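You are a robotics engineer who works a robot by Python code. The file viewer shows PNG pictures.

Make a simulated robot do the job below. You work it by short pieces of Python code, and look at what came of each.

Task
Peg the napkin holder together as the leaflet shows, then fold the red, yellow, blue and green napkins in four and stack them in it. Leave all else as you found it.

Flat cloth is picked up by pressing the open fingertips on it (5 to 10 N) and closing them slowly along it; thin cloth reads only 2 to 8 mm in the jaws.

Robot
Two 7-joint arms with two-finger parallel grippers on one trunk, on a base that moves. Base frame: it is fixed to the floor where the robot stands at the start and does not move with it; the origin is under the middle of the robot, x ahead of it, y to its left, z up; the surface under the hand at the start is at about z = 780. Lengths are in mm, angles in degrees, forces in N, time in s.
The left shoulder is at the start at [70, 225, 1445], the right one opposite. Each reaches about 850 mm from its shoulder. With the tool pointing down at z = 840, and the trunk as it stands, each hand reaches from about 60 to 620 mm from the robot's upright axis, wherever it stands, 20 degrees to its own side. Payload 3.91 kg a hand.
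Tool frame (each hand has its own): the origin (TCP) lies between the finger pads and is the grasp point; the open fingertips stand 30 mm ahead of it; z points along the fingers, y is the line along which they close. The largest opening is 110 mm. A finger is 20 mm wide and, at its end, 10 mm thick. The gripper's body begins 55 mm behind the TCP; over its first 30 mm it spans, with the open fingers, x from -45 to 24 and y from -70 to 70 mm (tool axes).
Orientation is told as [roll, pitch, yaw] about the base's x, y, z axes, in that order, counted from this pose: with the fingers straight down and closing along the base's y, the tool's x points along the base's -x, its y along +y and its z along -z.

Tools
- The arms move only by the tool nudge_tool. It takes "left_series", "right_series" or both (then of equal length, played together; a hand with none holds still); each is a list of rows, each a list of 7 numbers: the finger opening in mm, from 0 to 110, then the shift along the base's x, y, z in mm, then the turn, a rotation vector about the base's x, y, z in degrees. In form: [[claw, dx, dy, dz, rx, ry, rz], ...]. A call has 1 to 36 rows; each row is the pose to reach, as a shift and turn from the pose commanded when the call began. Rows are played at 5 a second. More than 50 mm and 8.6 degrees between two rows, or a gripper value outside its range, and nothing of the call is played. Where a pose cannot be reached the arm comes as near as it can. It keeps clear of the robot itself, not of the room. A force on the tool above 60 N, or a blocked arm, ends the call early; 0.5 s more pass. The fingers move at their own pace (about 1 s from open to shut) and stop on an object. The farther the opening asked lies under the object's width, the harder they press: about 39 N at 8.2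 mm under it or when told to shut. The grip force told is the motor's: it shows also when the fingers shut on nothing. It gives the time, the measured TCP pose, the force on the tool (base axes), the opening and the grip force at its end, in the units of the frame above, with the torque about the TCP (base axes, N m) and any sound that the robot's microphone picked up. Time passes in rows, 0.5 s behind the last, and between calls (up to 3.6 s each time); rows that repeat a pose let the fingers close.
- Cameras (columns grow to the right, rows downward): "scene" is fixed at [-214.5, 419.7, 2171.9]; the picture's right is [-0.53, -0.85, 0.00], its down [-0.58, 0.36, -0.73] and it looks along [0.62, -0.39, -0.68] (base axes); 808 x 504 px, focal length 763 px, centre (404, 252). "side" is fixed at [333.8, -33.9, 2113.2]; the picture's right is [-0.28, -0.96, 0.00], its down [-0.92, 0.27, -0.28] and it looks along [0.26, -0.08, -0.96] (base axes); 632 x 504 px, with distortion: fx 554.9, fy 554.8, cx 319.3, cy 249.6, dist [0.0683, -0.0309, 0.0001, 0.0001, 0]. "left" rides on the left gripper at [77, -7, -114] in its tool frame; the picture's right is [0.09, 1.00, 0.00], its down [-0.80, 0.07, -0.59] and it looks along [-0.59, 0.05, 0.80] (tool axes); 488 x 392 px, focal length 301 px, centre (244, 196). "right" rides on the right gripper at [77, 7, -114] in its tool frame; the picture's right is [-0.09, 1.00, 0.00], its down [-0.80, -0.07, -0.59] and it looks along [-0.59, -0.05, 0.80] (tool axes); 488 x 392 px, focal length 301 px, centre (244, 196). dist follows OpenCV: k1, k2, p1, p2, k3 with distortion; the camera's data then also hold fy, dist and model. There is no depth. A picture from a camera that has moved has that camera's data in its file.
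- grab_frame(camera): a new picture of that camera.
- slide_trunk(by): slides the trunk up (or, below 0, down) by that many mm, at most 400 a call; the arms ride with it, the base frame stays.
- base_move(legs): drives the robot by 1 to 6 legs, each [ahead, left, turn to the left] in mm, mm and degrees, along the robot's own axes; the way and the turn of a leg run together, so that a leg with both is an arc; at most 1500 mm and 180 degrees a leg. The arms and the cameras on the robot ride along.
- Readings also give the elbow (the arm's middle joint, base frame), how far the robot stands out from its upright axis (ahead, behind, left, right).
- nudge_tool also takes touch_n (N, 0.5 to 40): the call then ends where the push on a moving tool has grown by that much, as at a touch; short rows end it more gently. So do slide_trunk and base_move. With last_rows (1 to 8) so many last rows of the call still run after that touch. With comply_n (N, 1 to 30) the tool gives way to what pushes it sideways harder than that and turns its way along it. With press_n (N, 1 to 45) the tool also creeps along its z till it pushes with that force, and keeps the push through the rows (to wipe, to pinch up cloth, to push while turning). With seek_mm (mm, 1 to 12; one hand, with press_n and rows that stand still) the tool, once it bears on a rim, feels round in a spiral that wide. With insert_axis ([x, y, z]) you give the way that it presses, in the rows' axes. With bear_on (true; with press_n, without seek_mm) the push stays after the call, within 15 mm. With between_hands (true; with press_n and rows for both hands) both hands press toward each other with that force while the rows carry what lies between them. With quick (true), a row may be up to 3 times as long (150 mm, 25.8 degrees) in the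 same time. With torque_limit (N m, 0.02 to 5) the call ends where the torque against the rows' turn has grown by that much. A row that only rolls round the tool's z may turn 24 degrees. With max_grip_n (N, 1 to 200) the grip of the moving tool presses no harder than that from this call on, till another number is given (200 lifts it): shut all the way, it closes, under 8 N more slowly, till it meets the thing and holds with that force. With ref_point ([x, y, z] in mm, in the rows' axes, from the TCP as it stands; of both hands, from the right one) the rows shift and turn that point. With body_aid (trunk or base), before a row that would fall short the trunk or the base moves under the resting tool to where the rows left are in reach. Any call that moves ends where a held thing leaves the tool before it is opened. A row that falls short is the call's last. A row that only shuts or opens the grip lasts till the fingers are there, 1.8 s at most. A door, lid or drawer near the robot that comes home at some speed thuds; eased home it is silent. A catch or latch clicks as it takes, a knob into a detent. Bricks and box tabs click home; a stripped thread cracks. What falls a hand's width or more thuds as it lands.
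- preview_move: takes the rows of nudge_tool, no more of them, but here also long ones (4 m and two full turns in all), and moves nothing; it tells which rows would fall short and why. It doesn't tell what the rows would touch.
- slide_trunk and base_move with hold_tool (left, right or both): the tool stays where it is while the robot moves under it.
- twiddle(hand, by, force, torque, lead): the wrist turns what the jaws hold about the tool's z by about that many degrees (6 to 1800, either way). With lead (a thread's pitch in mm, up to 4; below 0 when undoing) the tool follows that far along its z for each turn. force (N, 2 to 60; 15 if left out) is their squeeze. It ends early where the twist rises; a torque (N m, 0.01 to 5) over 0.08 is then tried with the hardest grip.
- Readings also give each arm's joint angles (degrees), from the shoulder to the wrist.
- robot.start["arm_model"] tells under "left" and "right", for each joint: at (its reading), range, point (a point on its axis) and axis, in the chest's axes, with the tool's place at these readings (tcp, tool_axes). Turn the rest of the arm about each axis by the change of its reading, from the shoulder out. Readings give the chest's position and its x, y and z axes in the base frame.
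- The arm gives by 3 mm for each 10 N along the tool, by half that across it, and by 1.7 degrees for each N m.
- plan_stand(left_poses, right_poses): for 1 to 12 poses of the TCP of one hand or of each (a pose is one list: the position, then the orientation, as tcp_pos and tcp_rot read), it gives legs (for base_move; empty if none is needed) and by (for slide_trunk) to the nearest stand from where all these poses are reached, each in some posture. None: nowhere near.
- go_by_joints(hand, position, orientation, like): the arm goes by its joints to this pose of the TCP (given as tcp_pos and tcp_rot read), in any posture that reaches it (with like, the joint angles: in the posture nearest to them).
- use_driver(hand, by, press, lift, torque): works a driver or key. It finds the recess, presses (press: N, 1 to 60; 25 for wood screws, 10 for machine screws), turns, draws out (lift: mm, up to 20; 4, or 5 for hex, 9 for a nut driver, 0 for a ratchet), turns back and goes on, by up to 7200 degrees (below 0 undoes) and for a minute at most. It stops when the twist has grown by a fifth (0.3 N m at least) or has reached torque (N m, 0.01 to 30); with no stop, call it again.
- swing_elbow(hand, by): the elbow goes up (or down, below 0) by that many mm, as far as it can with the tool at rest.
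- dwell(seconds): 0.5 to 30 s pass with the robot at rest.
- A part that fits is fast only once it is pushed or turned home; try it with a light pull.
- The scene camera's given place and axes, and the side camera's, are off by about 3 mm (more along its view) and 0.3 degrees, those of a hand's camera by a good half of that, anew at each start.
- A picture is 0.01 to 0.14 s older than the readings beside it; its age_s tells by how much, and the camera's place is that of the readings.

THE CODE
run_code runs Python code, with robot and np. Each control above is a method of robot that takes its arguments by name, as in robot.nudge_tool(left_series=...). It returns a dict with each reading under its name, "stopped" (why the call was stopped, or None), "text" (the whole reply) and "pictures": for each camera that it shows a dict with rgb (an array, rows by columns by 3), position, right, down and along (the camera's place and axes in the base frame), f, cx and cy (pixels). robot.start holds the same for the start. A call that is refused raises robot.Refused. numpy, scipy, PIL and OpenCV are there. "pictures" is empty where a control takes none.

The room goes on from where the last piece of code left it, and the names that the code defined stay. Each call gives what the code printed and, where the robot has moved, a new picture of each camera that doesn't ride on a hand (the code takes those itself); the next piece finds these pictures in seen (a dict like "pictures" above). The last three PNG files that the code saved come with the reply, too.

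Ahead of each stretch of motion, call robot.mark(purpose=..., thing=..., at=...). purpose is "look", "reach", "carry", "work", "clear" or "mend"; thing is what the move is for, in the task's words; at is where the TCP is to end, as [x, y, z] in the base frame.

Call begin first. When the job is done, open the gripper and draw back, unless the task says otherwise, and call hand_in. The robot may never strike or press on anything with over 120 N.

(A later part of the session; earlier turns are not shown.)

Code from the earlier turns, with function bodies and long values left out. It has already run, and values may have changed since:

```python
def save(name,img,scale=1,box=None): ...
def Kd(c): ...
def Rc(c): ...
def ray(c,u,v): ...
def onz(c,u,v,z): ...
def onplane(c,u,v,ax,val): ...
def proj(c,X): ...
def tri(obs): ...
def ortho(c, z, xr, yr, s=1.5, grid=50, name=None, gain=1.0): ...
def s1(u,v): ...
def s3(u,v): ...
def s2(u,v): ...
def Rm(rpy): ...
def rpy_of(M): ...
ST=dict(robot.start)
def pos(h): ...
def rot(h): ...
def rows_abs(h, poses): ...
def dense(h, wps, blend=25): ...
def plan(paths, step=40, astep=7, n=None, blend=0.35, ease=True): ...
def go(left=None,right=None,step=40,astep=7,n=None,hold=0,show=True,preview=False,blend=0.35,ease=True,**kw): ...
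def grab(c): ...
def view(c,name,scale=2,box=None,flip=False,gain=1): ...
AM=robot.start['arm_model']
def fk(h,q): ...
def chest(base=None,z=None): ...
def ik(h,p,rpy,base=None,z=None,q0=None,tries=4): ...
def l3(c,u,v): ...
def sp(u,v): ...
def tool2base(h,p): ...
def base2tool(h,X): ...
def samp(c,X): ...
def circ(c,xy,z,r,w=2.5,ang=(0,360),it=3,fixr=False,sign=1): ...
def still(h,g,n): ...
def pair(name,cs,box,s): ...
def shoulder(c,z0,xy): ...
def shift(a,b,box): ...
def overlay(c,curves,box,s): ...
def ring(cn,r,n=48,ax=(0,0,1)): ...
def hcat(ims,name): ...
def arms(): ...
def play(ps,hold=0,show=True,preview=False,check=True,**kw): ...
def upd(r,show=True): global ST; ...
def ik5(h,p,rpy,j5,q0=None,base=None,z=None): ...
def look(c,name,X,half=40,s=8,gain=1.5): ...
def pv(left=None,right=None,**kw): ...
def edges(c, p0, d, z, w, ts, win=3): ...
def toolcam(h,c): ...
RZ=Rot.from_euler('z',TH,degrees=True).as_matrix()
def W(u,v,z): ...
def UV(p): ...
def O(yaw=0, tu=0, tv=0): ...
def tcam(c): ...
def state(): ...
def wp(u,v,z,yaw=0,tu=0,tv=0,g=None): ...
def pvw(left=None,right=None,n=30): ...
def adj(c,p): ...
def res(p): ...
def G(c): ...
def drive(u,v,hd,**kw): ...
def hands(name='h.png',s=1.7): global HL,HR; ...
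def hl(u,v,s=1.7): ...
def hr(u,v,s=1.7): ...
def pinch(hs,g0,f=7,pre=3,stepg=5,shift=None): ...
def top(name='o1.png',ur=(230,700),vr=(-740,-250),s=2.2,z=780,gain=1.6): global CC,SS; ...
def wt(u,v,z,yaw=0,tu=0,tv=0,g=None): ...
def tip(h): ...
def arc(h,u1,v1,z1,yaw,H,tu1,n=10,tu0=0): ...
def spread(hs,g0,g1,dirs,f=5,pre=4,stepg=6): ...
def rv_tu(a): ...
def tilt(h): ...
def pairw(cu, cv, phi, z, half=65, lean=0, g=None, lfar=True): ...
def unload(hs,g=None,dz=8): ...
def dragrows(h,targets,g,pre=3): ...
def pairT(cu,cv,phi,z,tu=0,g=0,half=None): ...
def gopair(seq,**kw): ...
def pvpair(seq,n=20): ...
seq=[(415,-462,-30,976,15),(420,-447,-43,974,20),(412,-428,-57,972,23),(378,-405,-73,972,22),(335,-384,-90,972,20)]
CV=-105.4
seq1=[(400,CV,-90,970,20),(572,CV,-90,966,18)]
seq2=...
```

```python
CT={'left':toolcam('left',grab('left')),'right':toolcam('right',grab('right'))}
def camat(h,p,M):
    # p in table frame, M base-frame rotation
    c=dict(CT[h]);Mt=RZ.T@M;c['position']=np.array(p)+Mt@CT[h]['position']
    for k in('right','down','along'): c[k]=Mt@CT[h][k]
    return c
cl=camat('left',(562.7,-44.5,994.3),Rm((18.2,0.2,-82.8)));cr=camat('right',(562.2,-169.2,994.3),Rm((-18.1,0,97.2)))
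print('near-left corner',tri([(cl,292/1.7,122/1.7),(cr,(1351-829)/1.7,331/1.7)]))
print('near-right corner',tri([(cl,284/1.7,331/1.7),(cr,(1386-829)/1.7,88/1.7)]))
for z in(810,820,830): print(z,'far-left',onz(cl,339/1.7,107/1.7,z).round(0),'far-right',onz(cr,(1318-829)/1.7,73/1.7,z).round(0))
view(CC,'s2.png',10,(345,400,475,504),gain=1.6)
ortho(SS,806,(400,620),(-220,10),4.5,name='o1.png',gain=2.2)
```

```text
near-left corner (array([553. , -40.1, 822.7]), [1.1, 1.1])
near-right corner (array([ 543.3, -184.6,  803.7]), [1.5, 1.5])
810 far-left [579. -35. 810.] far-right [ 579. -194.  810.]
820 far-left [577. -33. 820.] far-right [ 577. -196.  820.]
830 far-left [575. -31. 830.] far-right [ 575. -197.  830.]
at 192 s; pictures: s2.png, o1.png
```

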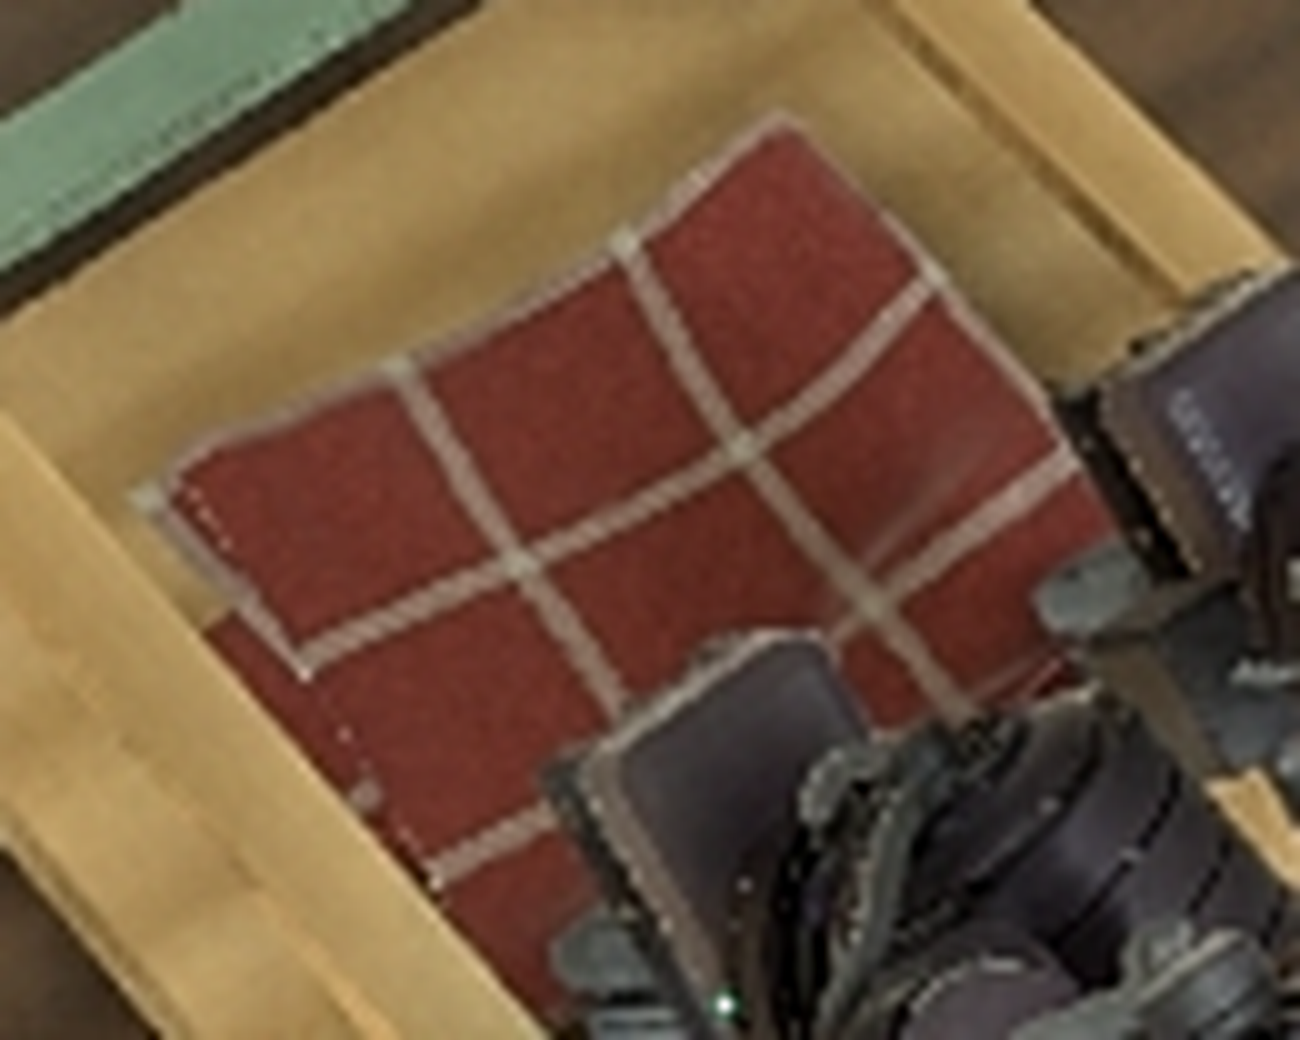

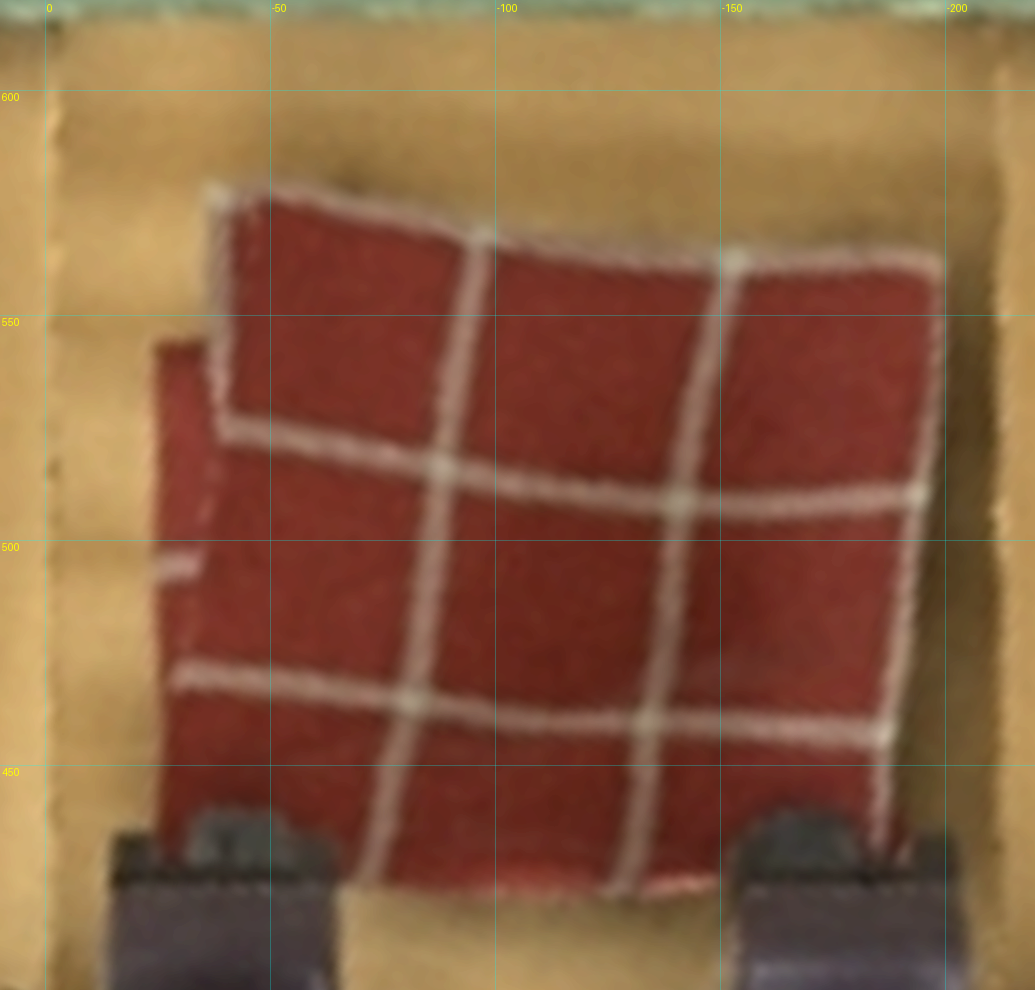

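```python
robot.mark(purpose='work',thing='red napkin',at=list(W(373,-42,838)))
gopair([(390,CV,-90,813,35)],step=12,show=False);state()
hands();top(ur=(330,660),vr=(-260,50),s=3.3,z=806,gain=2.1)
```

```text
stops so far : 3
left uvz [372.6 -42.5 836.5] rot [ 35.1   0.2 -83.1] gap 2.6 F [ 0.5 -2.  -0.5] q [31, 32, -100, 97, 23, -64, -13]
right uvz [ 372.4 -168.2  837.8] rot [-34.8  -0.1  96.9] gap 2.3 F [1.5 0.5 0. ] q [65, 18, -133, 98, -24, -63, 63]
base uv [  1. -98.] heading 7.3 chest z 1384.3
at 194 s; pictures: scene, side, h.png, o1.png
```

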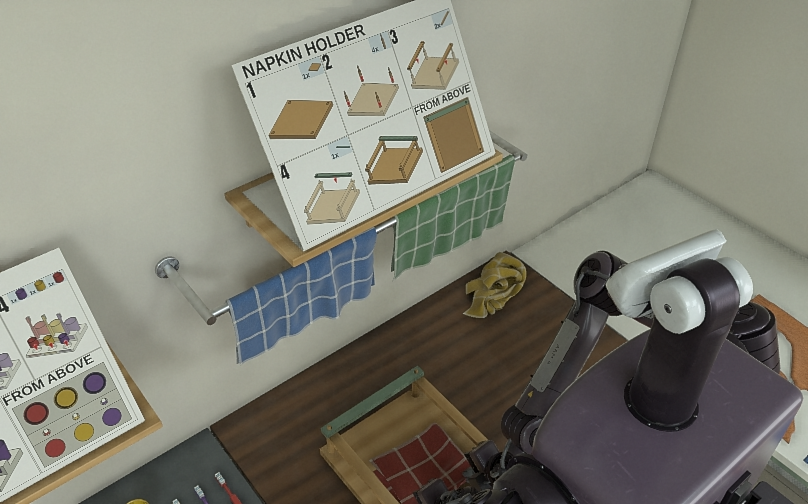

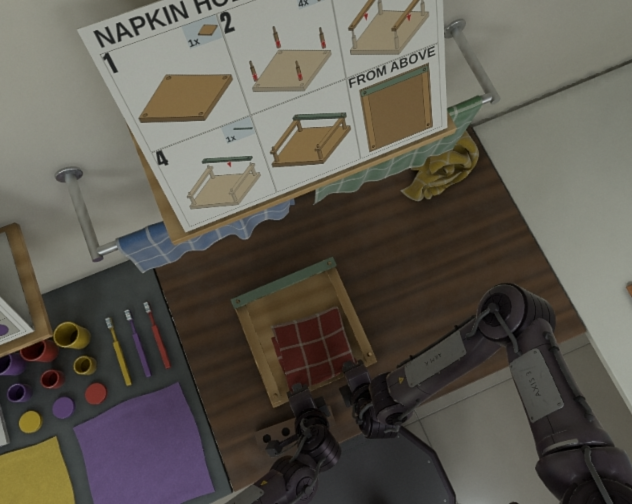

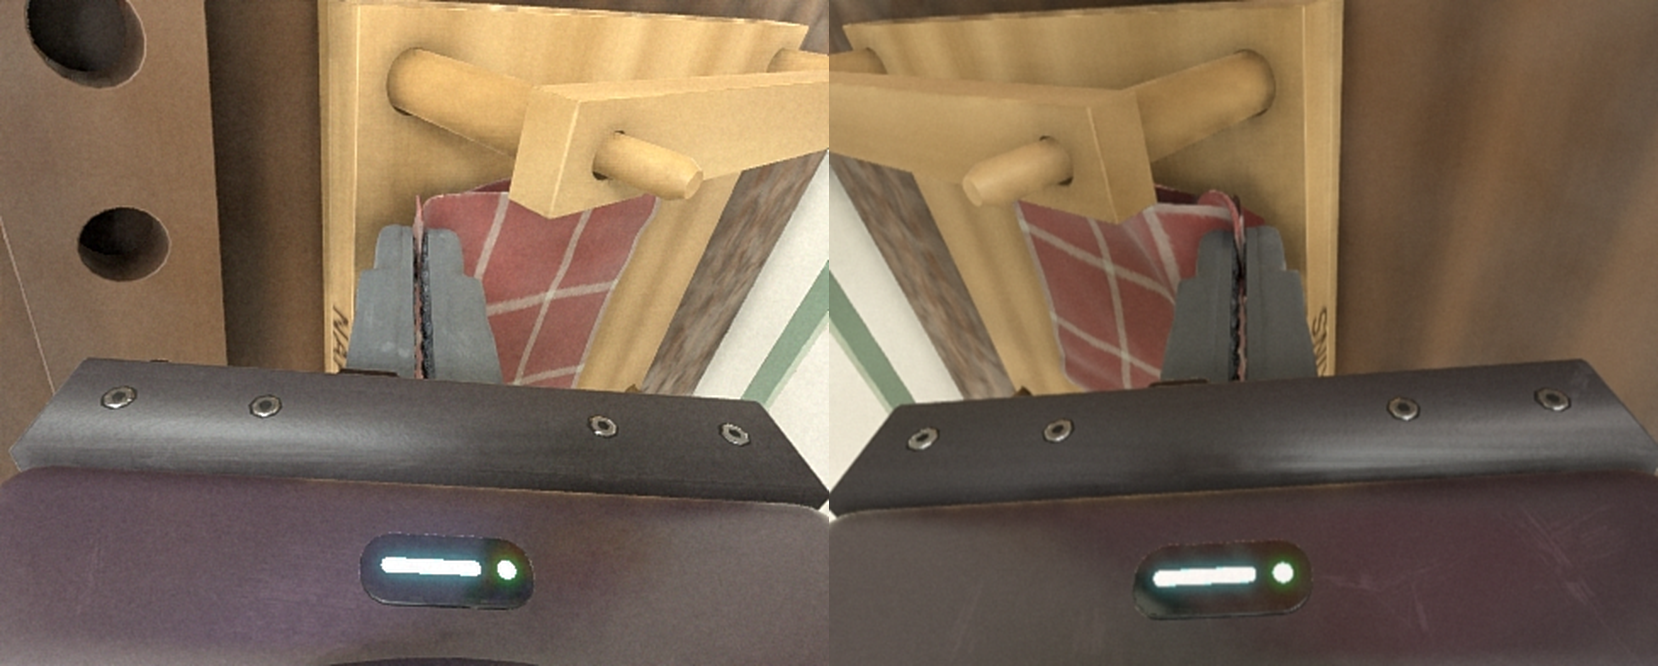

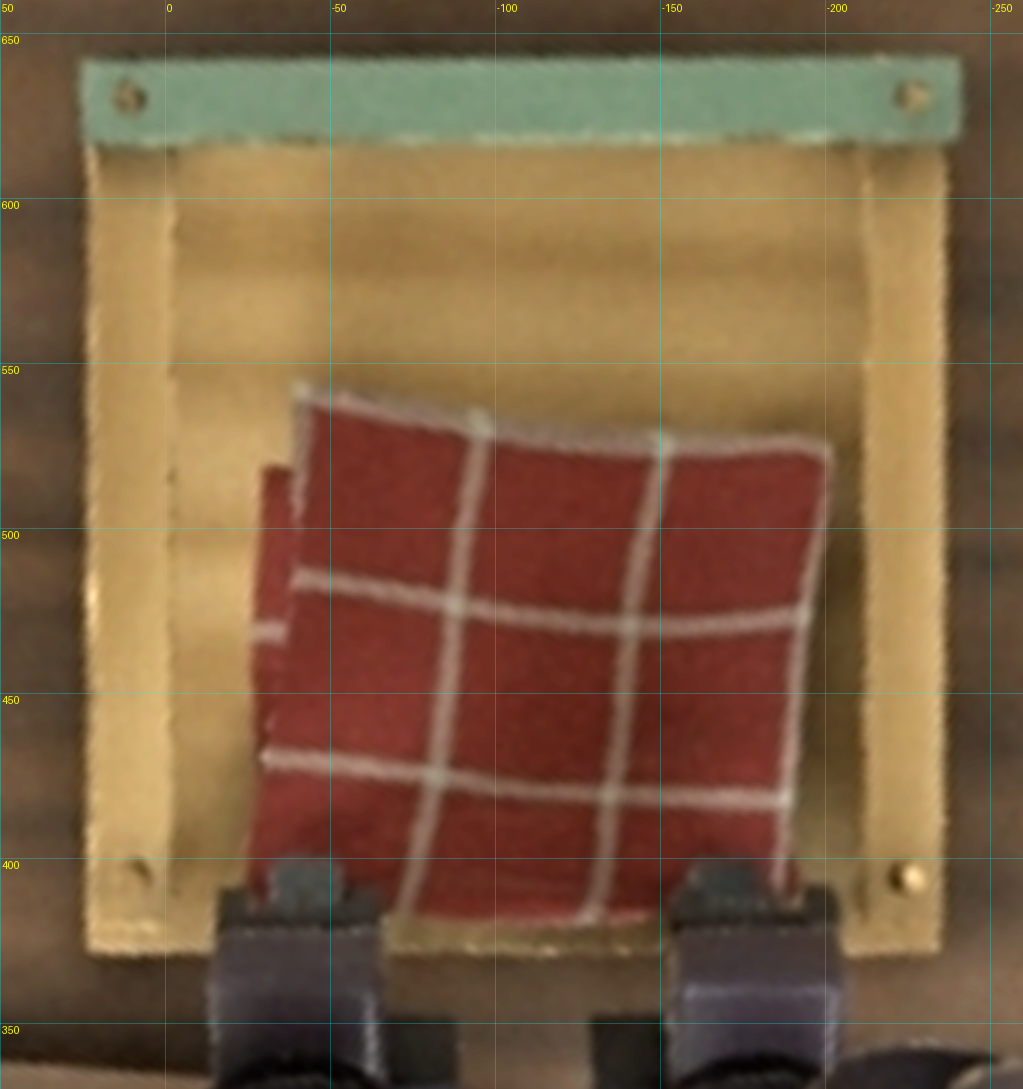

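```python
state()
hands('h.png')
top('t.png',(200,850),(-760,200),1.0,800,1.0) if False else None
```

```text
left uvz [372.6 -42.5 836.5] rot [ 35.1   0.2 -83.1] gap 2.6 F [ 0.5 -2.  -0.5] q [31, 32, -100, 97, 23, -64, -13]
right uvz [ 372.4 -168.2  837.8] rot [-34.8  -0.1  96.9] gap 2.3 F [1.5 0.5 0. ] q [65, 18, -133, 98, -24, -63, 63]
base uv [  1. -98.] heading 7.3 chest z 1384.3
at 194 s; pictures: h.png
```

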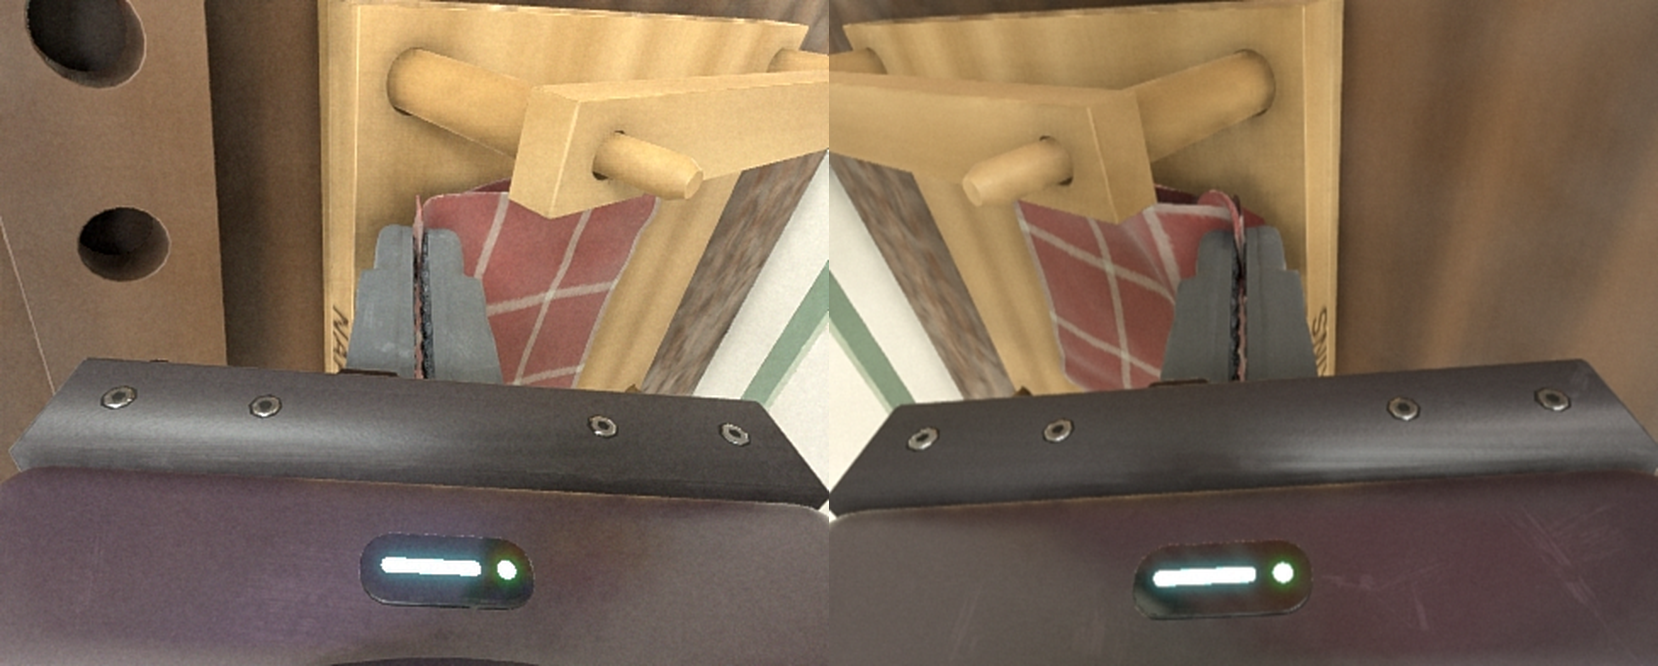

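```python
top('t.png',(230,850),(-760,200),1.3,805,1.5)
view(CC,'s.png',2)
```

```text
at 194 s; pictures: t.png, s.png
```

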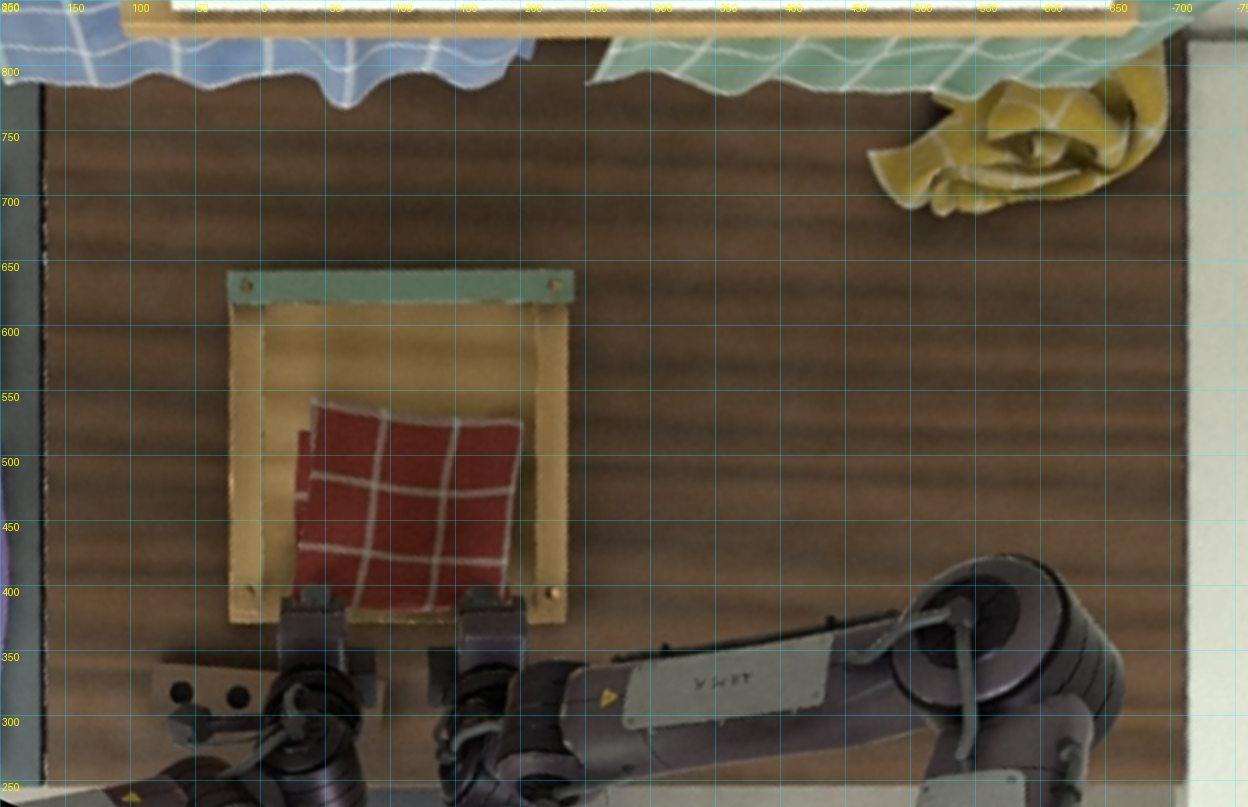

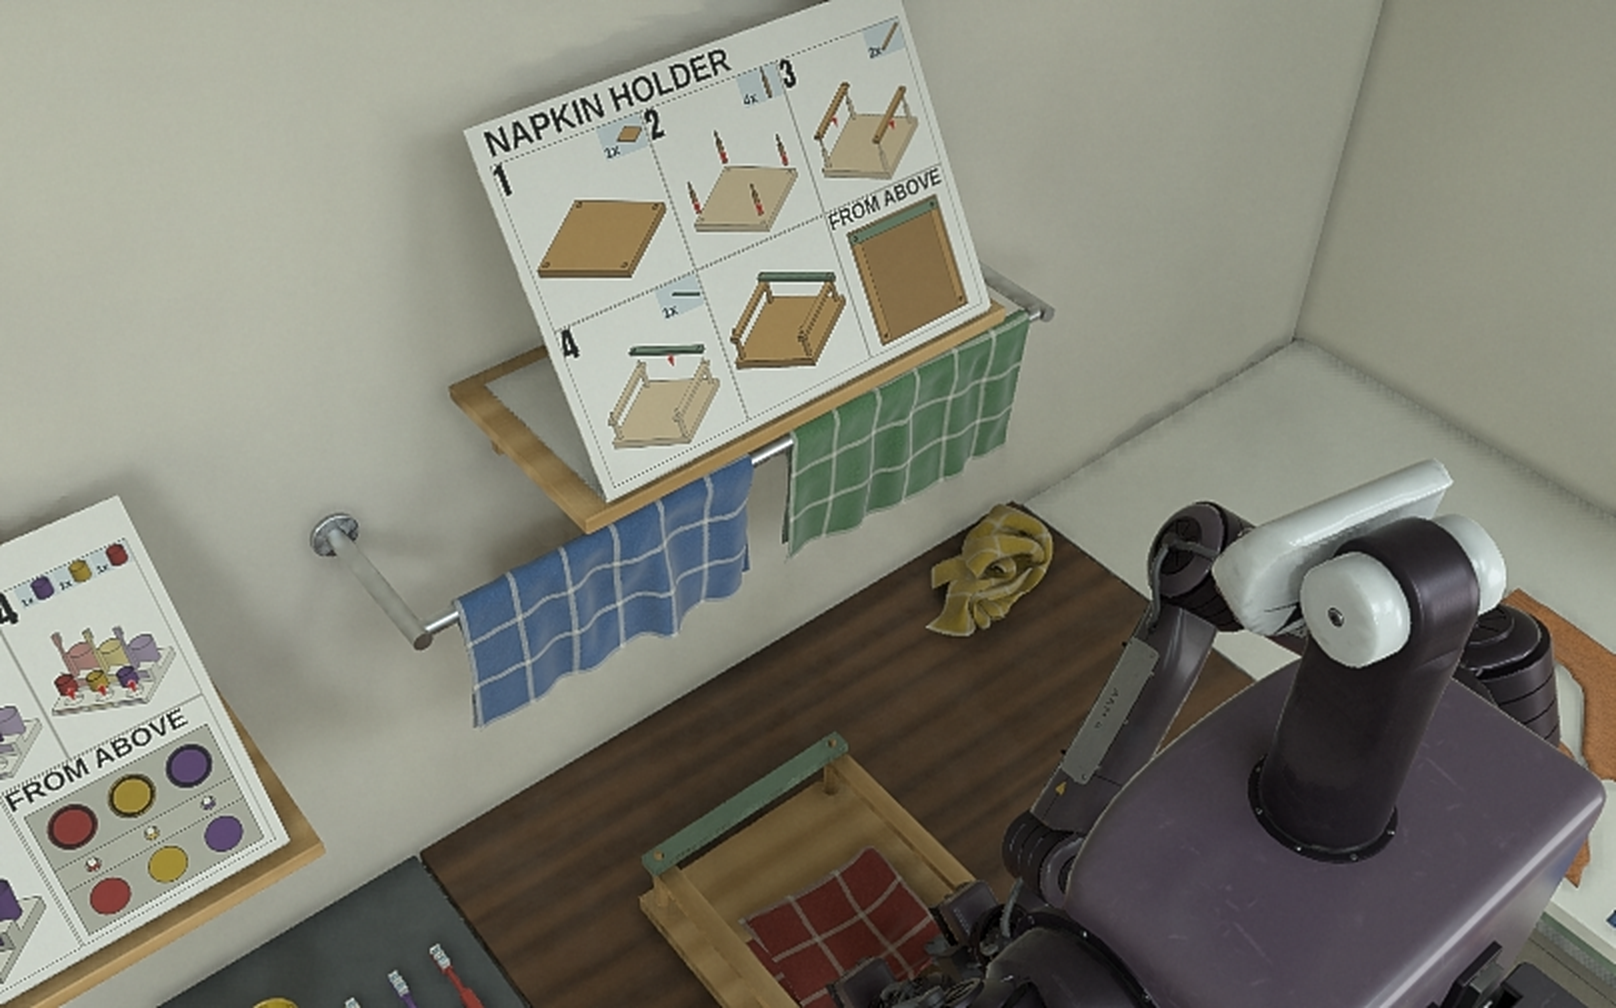

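```python
robot.mark(purpose='carry',thing='red napkin',at=list(map(float,pairT(425,CV,-90,812,35)[1][0])))
gopair([(425,CV,-90,811,35)],step=10)
top('t.png',(300,700),(-300,80),2.6,805,1.6);hands('h.png')
```

```text
t 195.3 stopped: None
  left pos [410.1   7.5 835.5] rot [ 35.    0.2 -83.1] F [ 0.  -1.9  0.6] gap 2.6 grip 39.1
  right pos [ 425.6 -116.8  835.3] rot [-35.1   0.2  97.1] F [1.  0.2 1.1] gap 2.3 grip 39.0
   stops so far : 3
at 195 s; pictures: scene, side, t.png, h.png
```

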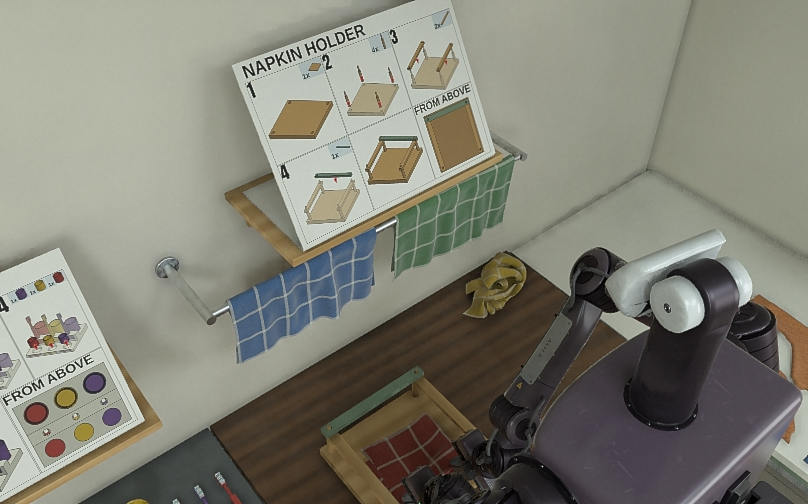

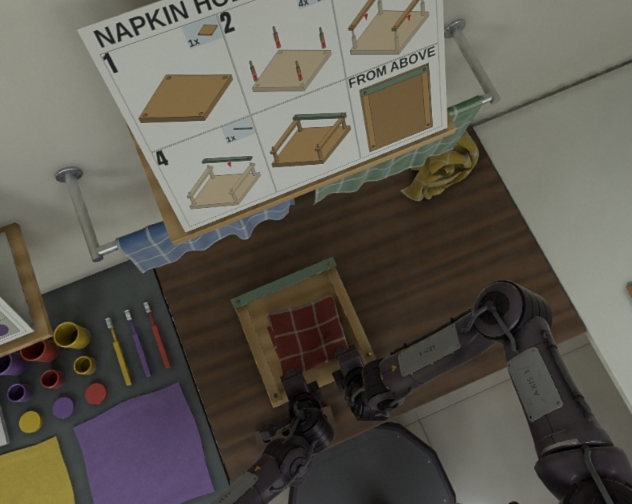

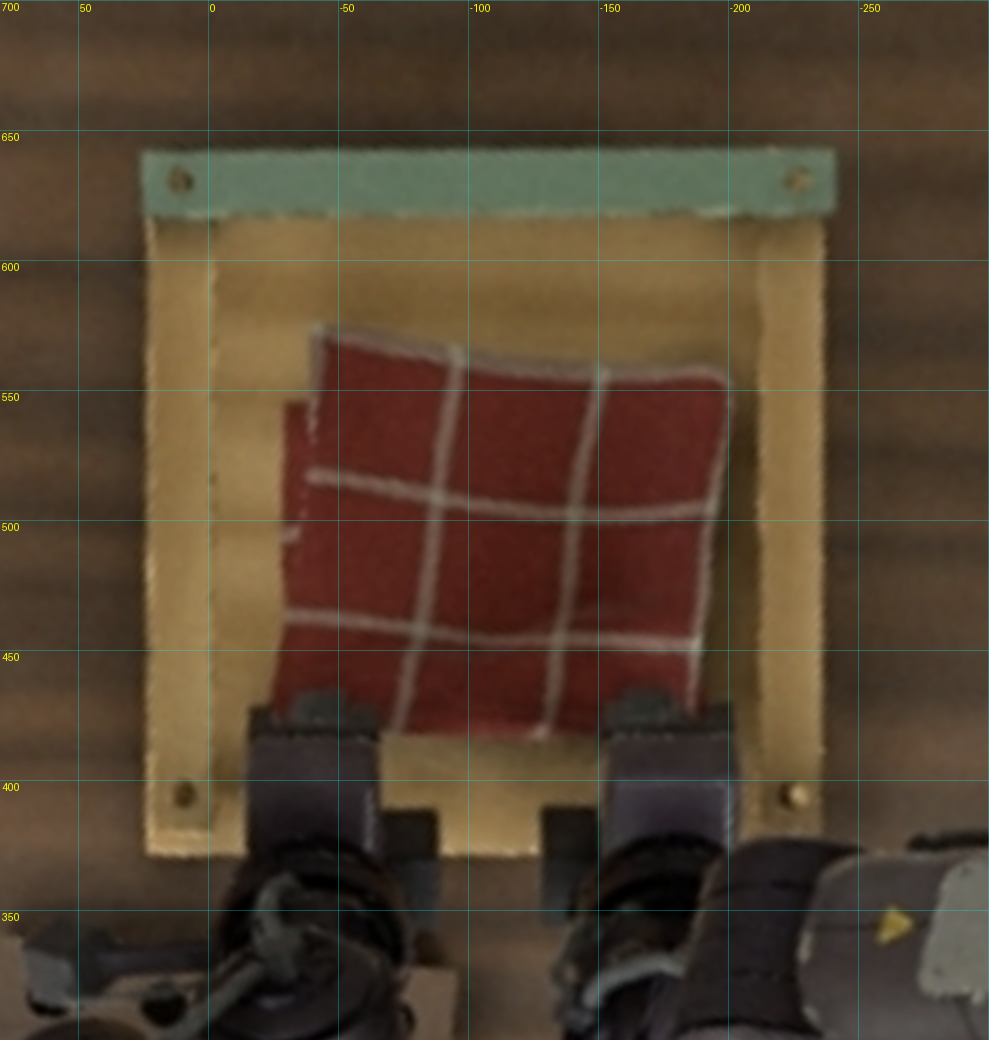

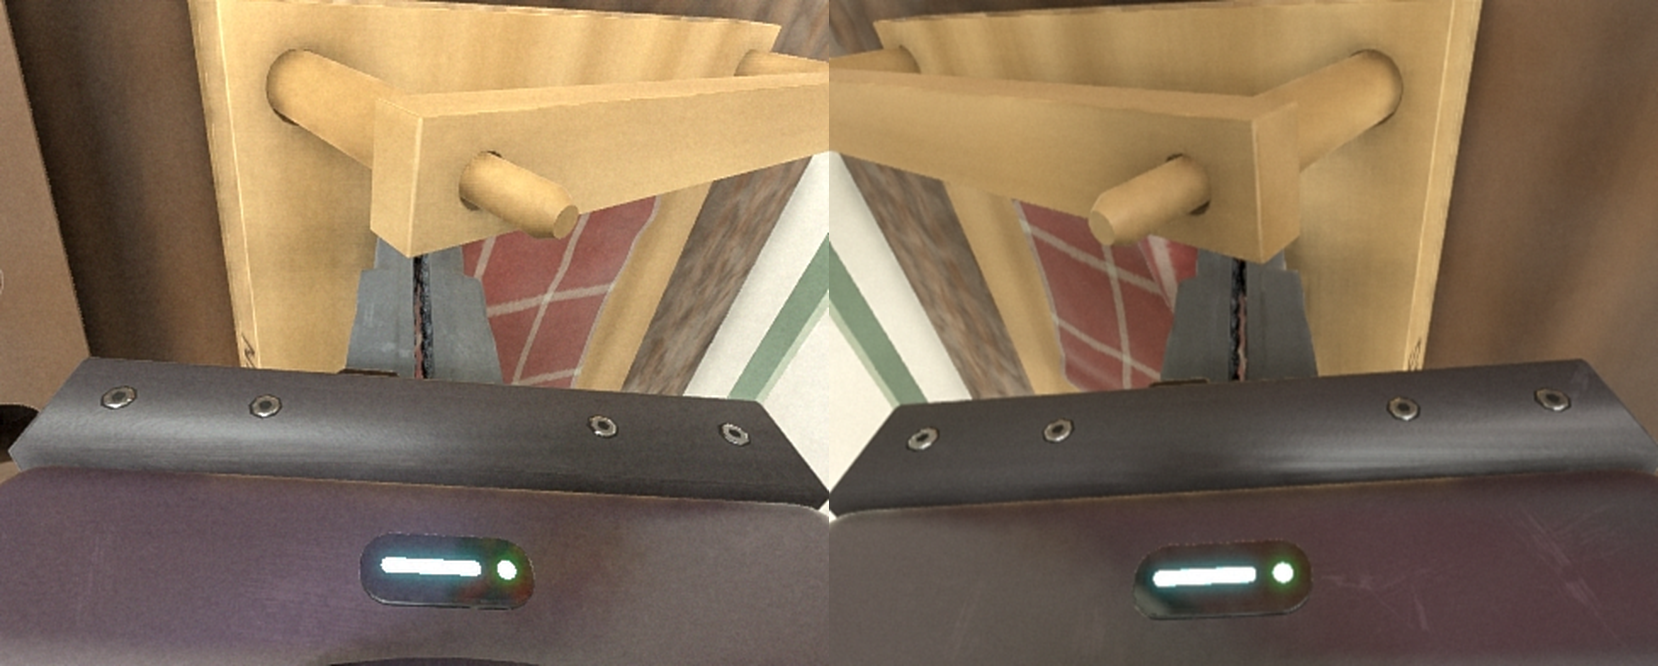

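```python
robot.mark(purpose='clear',thing='red napkin',at=list(map(float,pairT(350,CV,-90,940,25,30)[1][0])))
gopair([(425,CV,-90,812.5,35,16)],n=2,hold=0,show=False)
gopair([(396,CV,-90,854,35,18),(365,CV,-90,910,32,24),(350,CV,-90,945,28,30)],step=25)
top('t.png',(300,700),(-300,80),2.6,805,1.6);hands('h.png')
```

```text
stops so far : 3
t 199.0 stopped: None
  left pos [338.2  -2.2 971.1] rot [ 28.1  -0.3 -82.8] F [ 0.1 -0.6 -0.8] gap 28.3 grip 0.2
  right pos [ 353.7 -126.2  970.6] rot [-27.8   0.   97. ] F [ 1.3 -1.2  0.5] gap 28.3 grip 0.0
   stops so far : 3
at 199 s; pictures: scene, side, t.png, h.png
```

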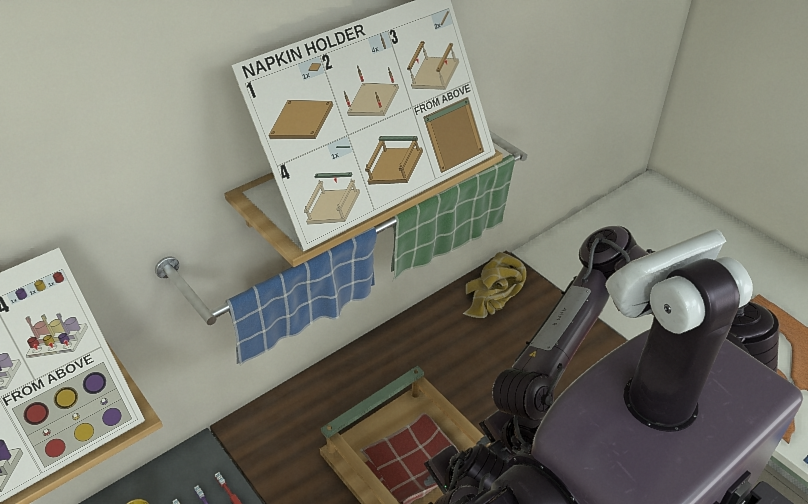

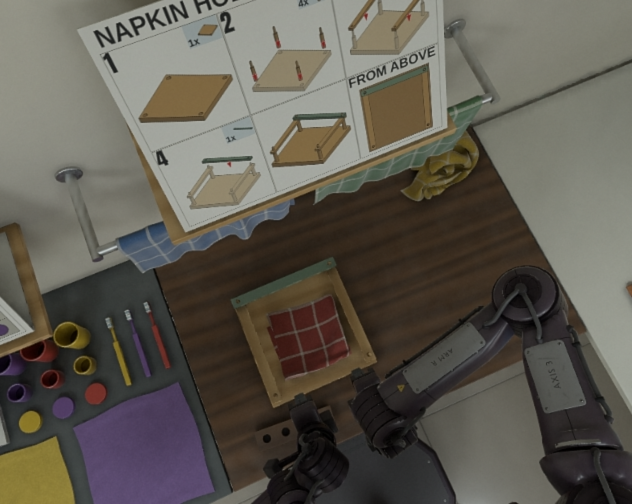

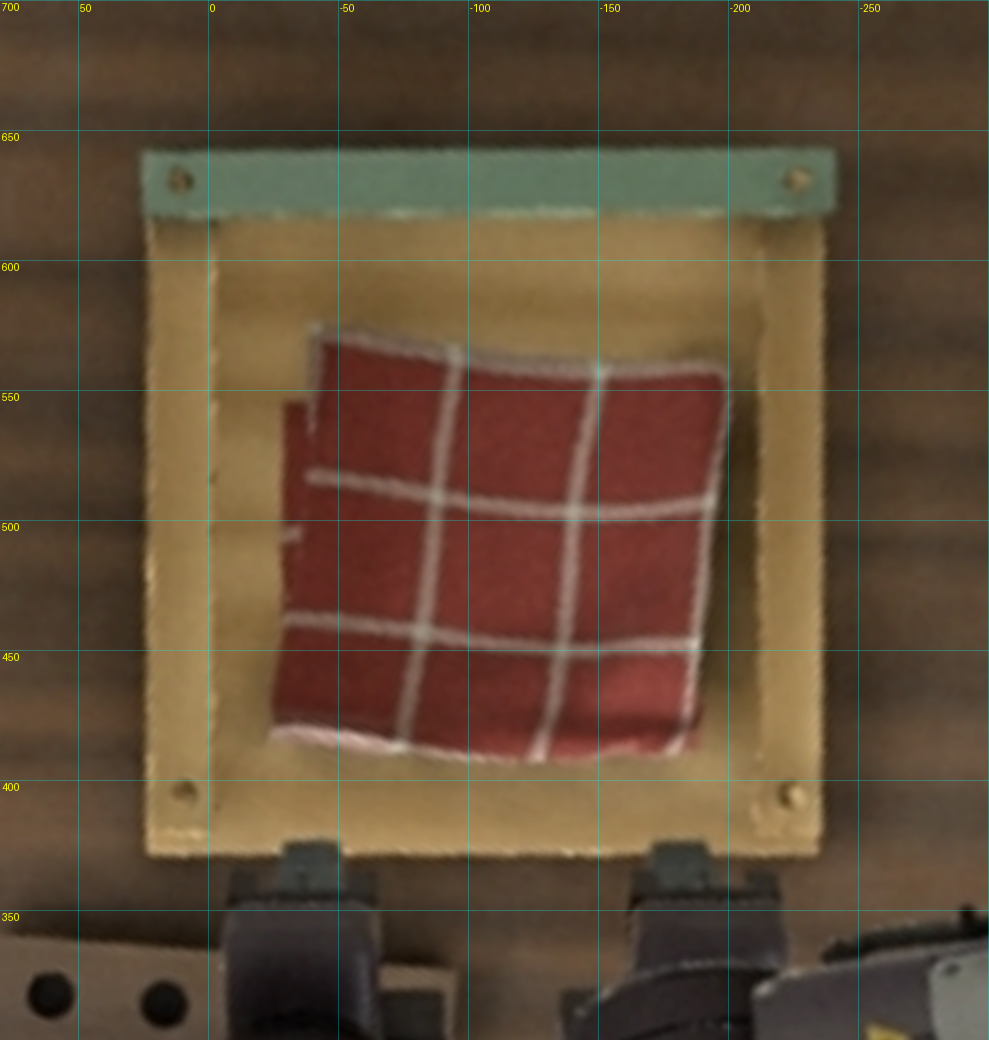

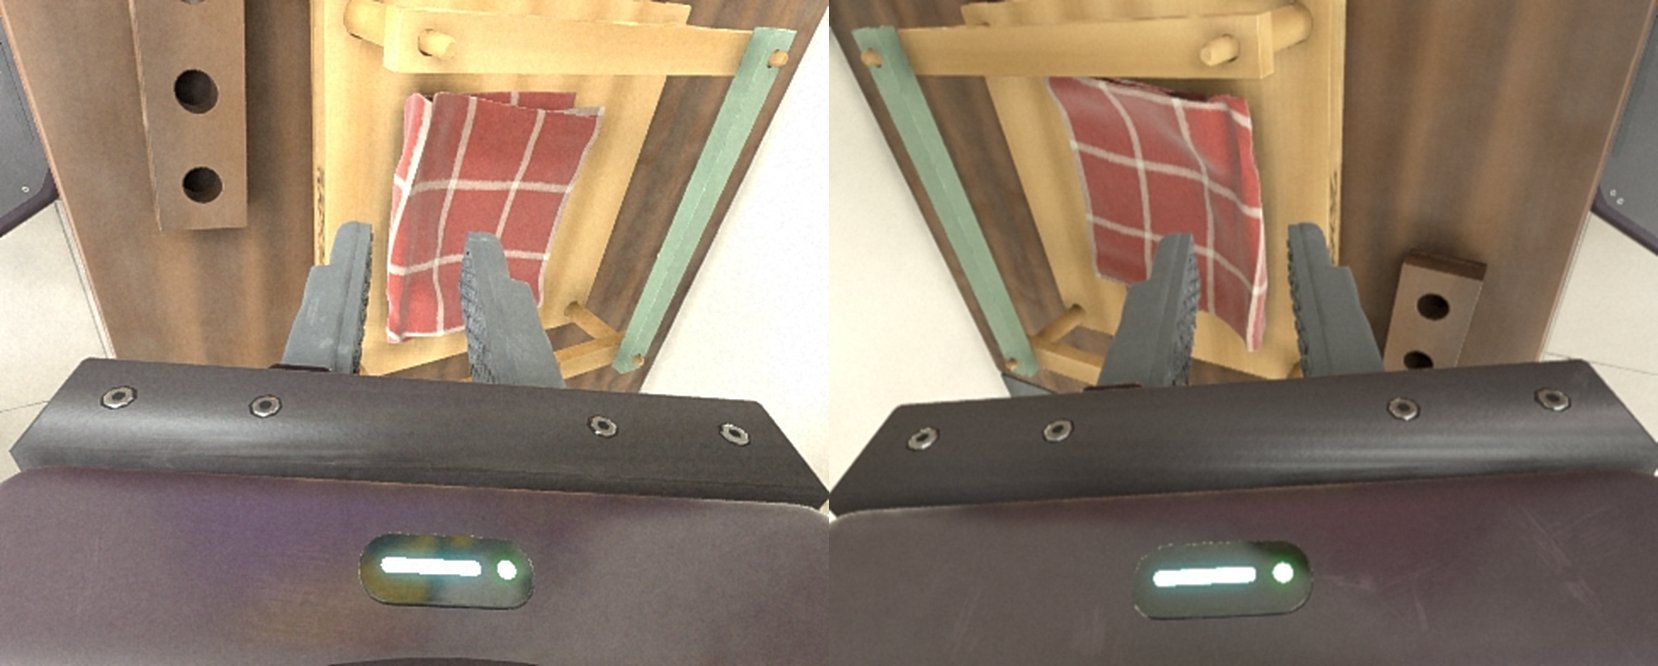

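```python
top('t.png',(640,850),(-750,-430),4,783,1.8)
view(CC,'s.png',9,(450,240,545,330),gain=1.4)
view(CC,'s2.png',4.5,(200,130,540,380),gain=1.3)
for h in('left','right'):print(h,AM[h]['range'])
print({k:v for k,v in ST.items() if 'stand' in k or 'elbow' in k})
```

```text
left [[-66.0, 170.0], [-23.0, 147.0], [-147.0, 147.0], [2.0, 144.0], [-84.0, 84.0], [-115.0, 115.0], [-172.0, 172.0]]
right [[-66.0, 170.0], [-23.0, 147.0], [-147.0, 147.0], [2.0, 144.0], [-84.0, 84.0], [-115.0, 115.0], [-172.0, 172.0]]
{'left_elbow': [114.0, 320.0, 1158.0], 'right_elbow': [389.0, -376.0, 1289.9], 'stands out': [420.0, 260.0, 470.0, 390.0]}
at 199 s; pictures: t.png, s.png, s2.png
```

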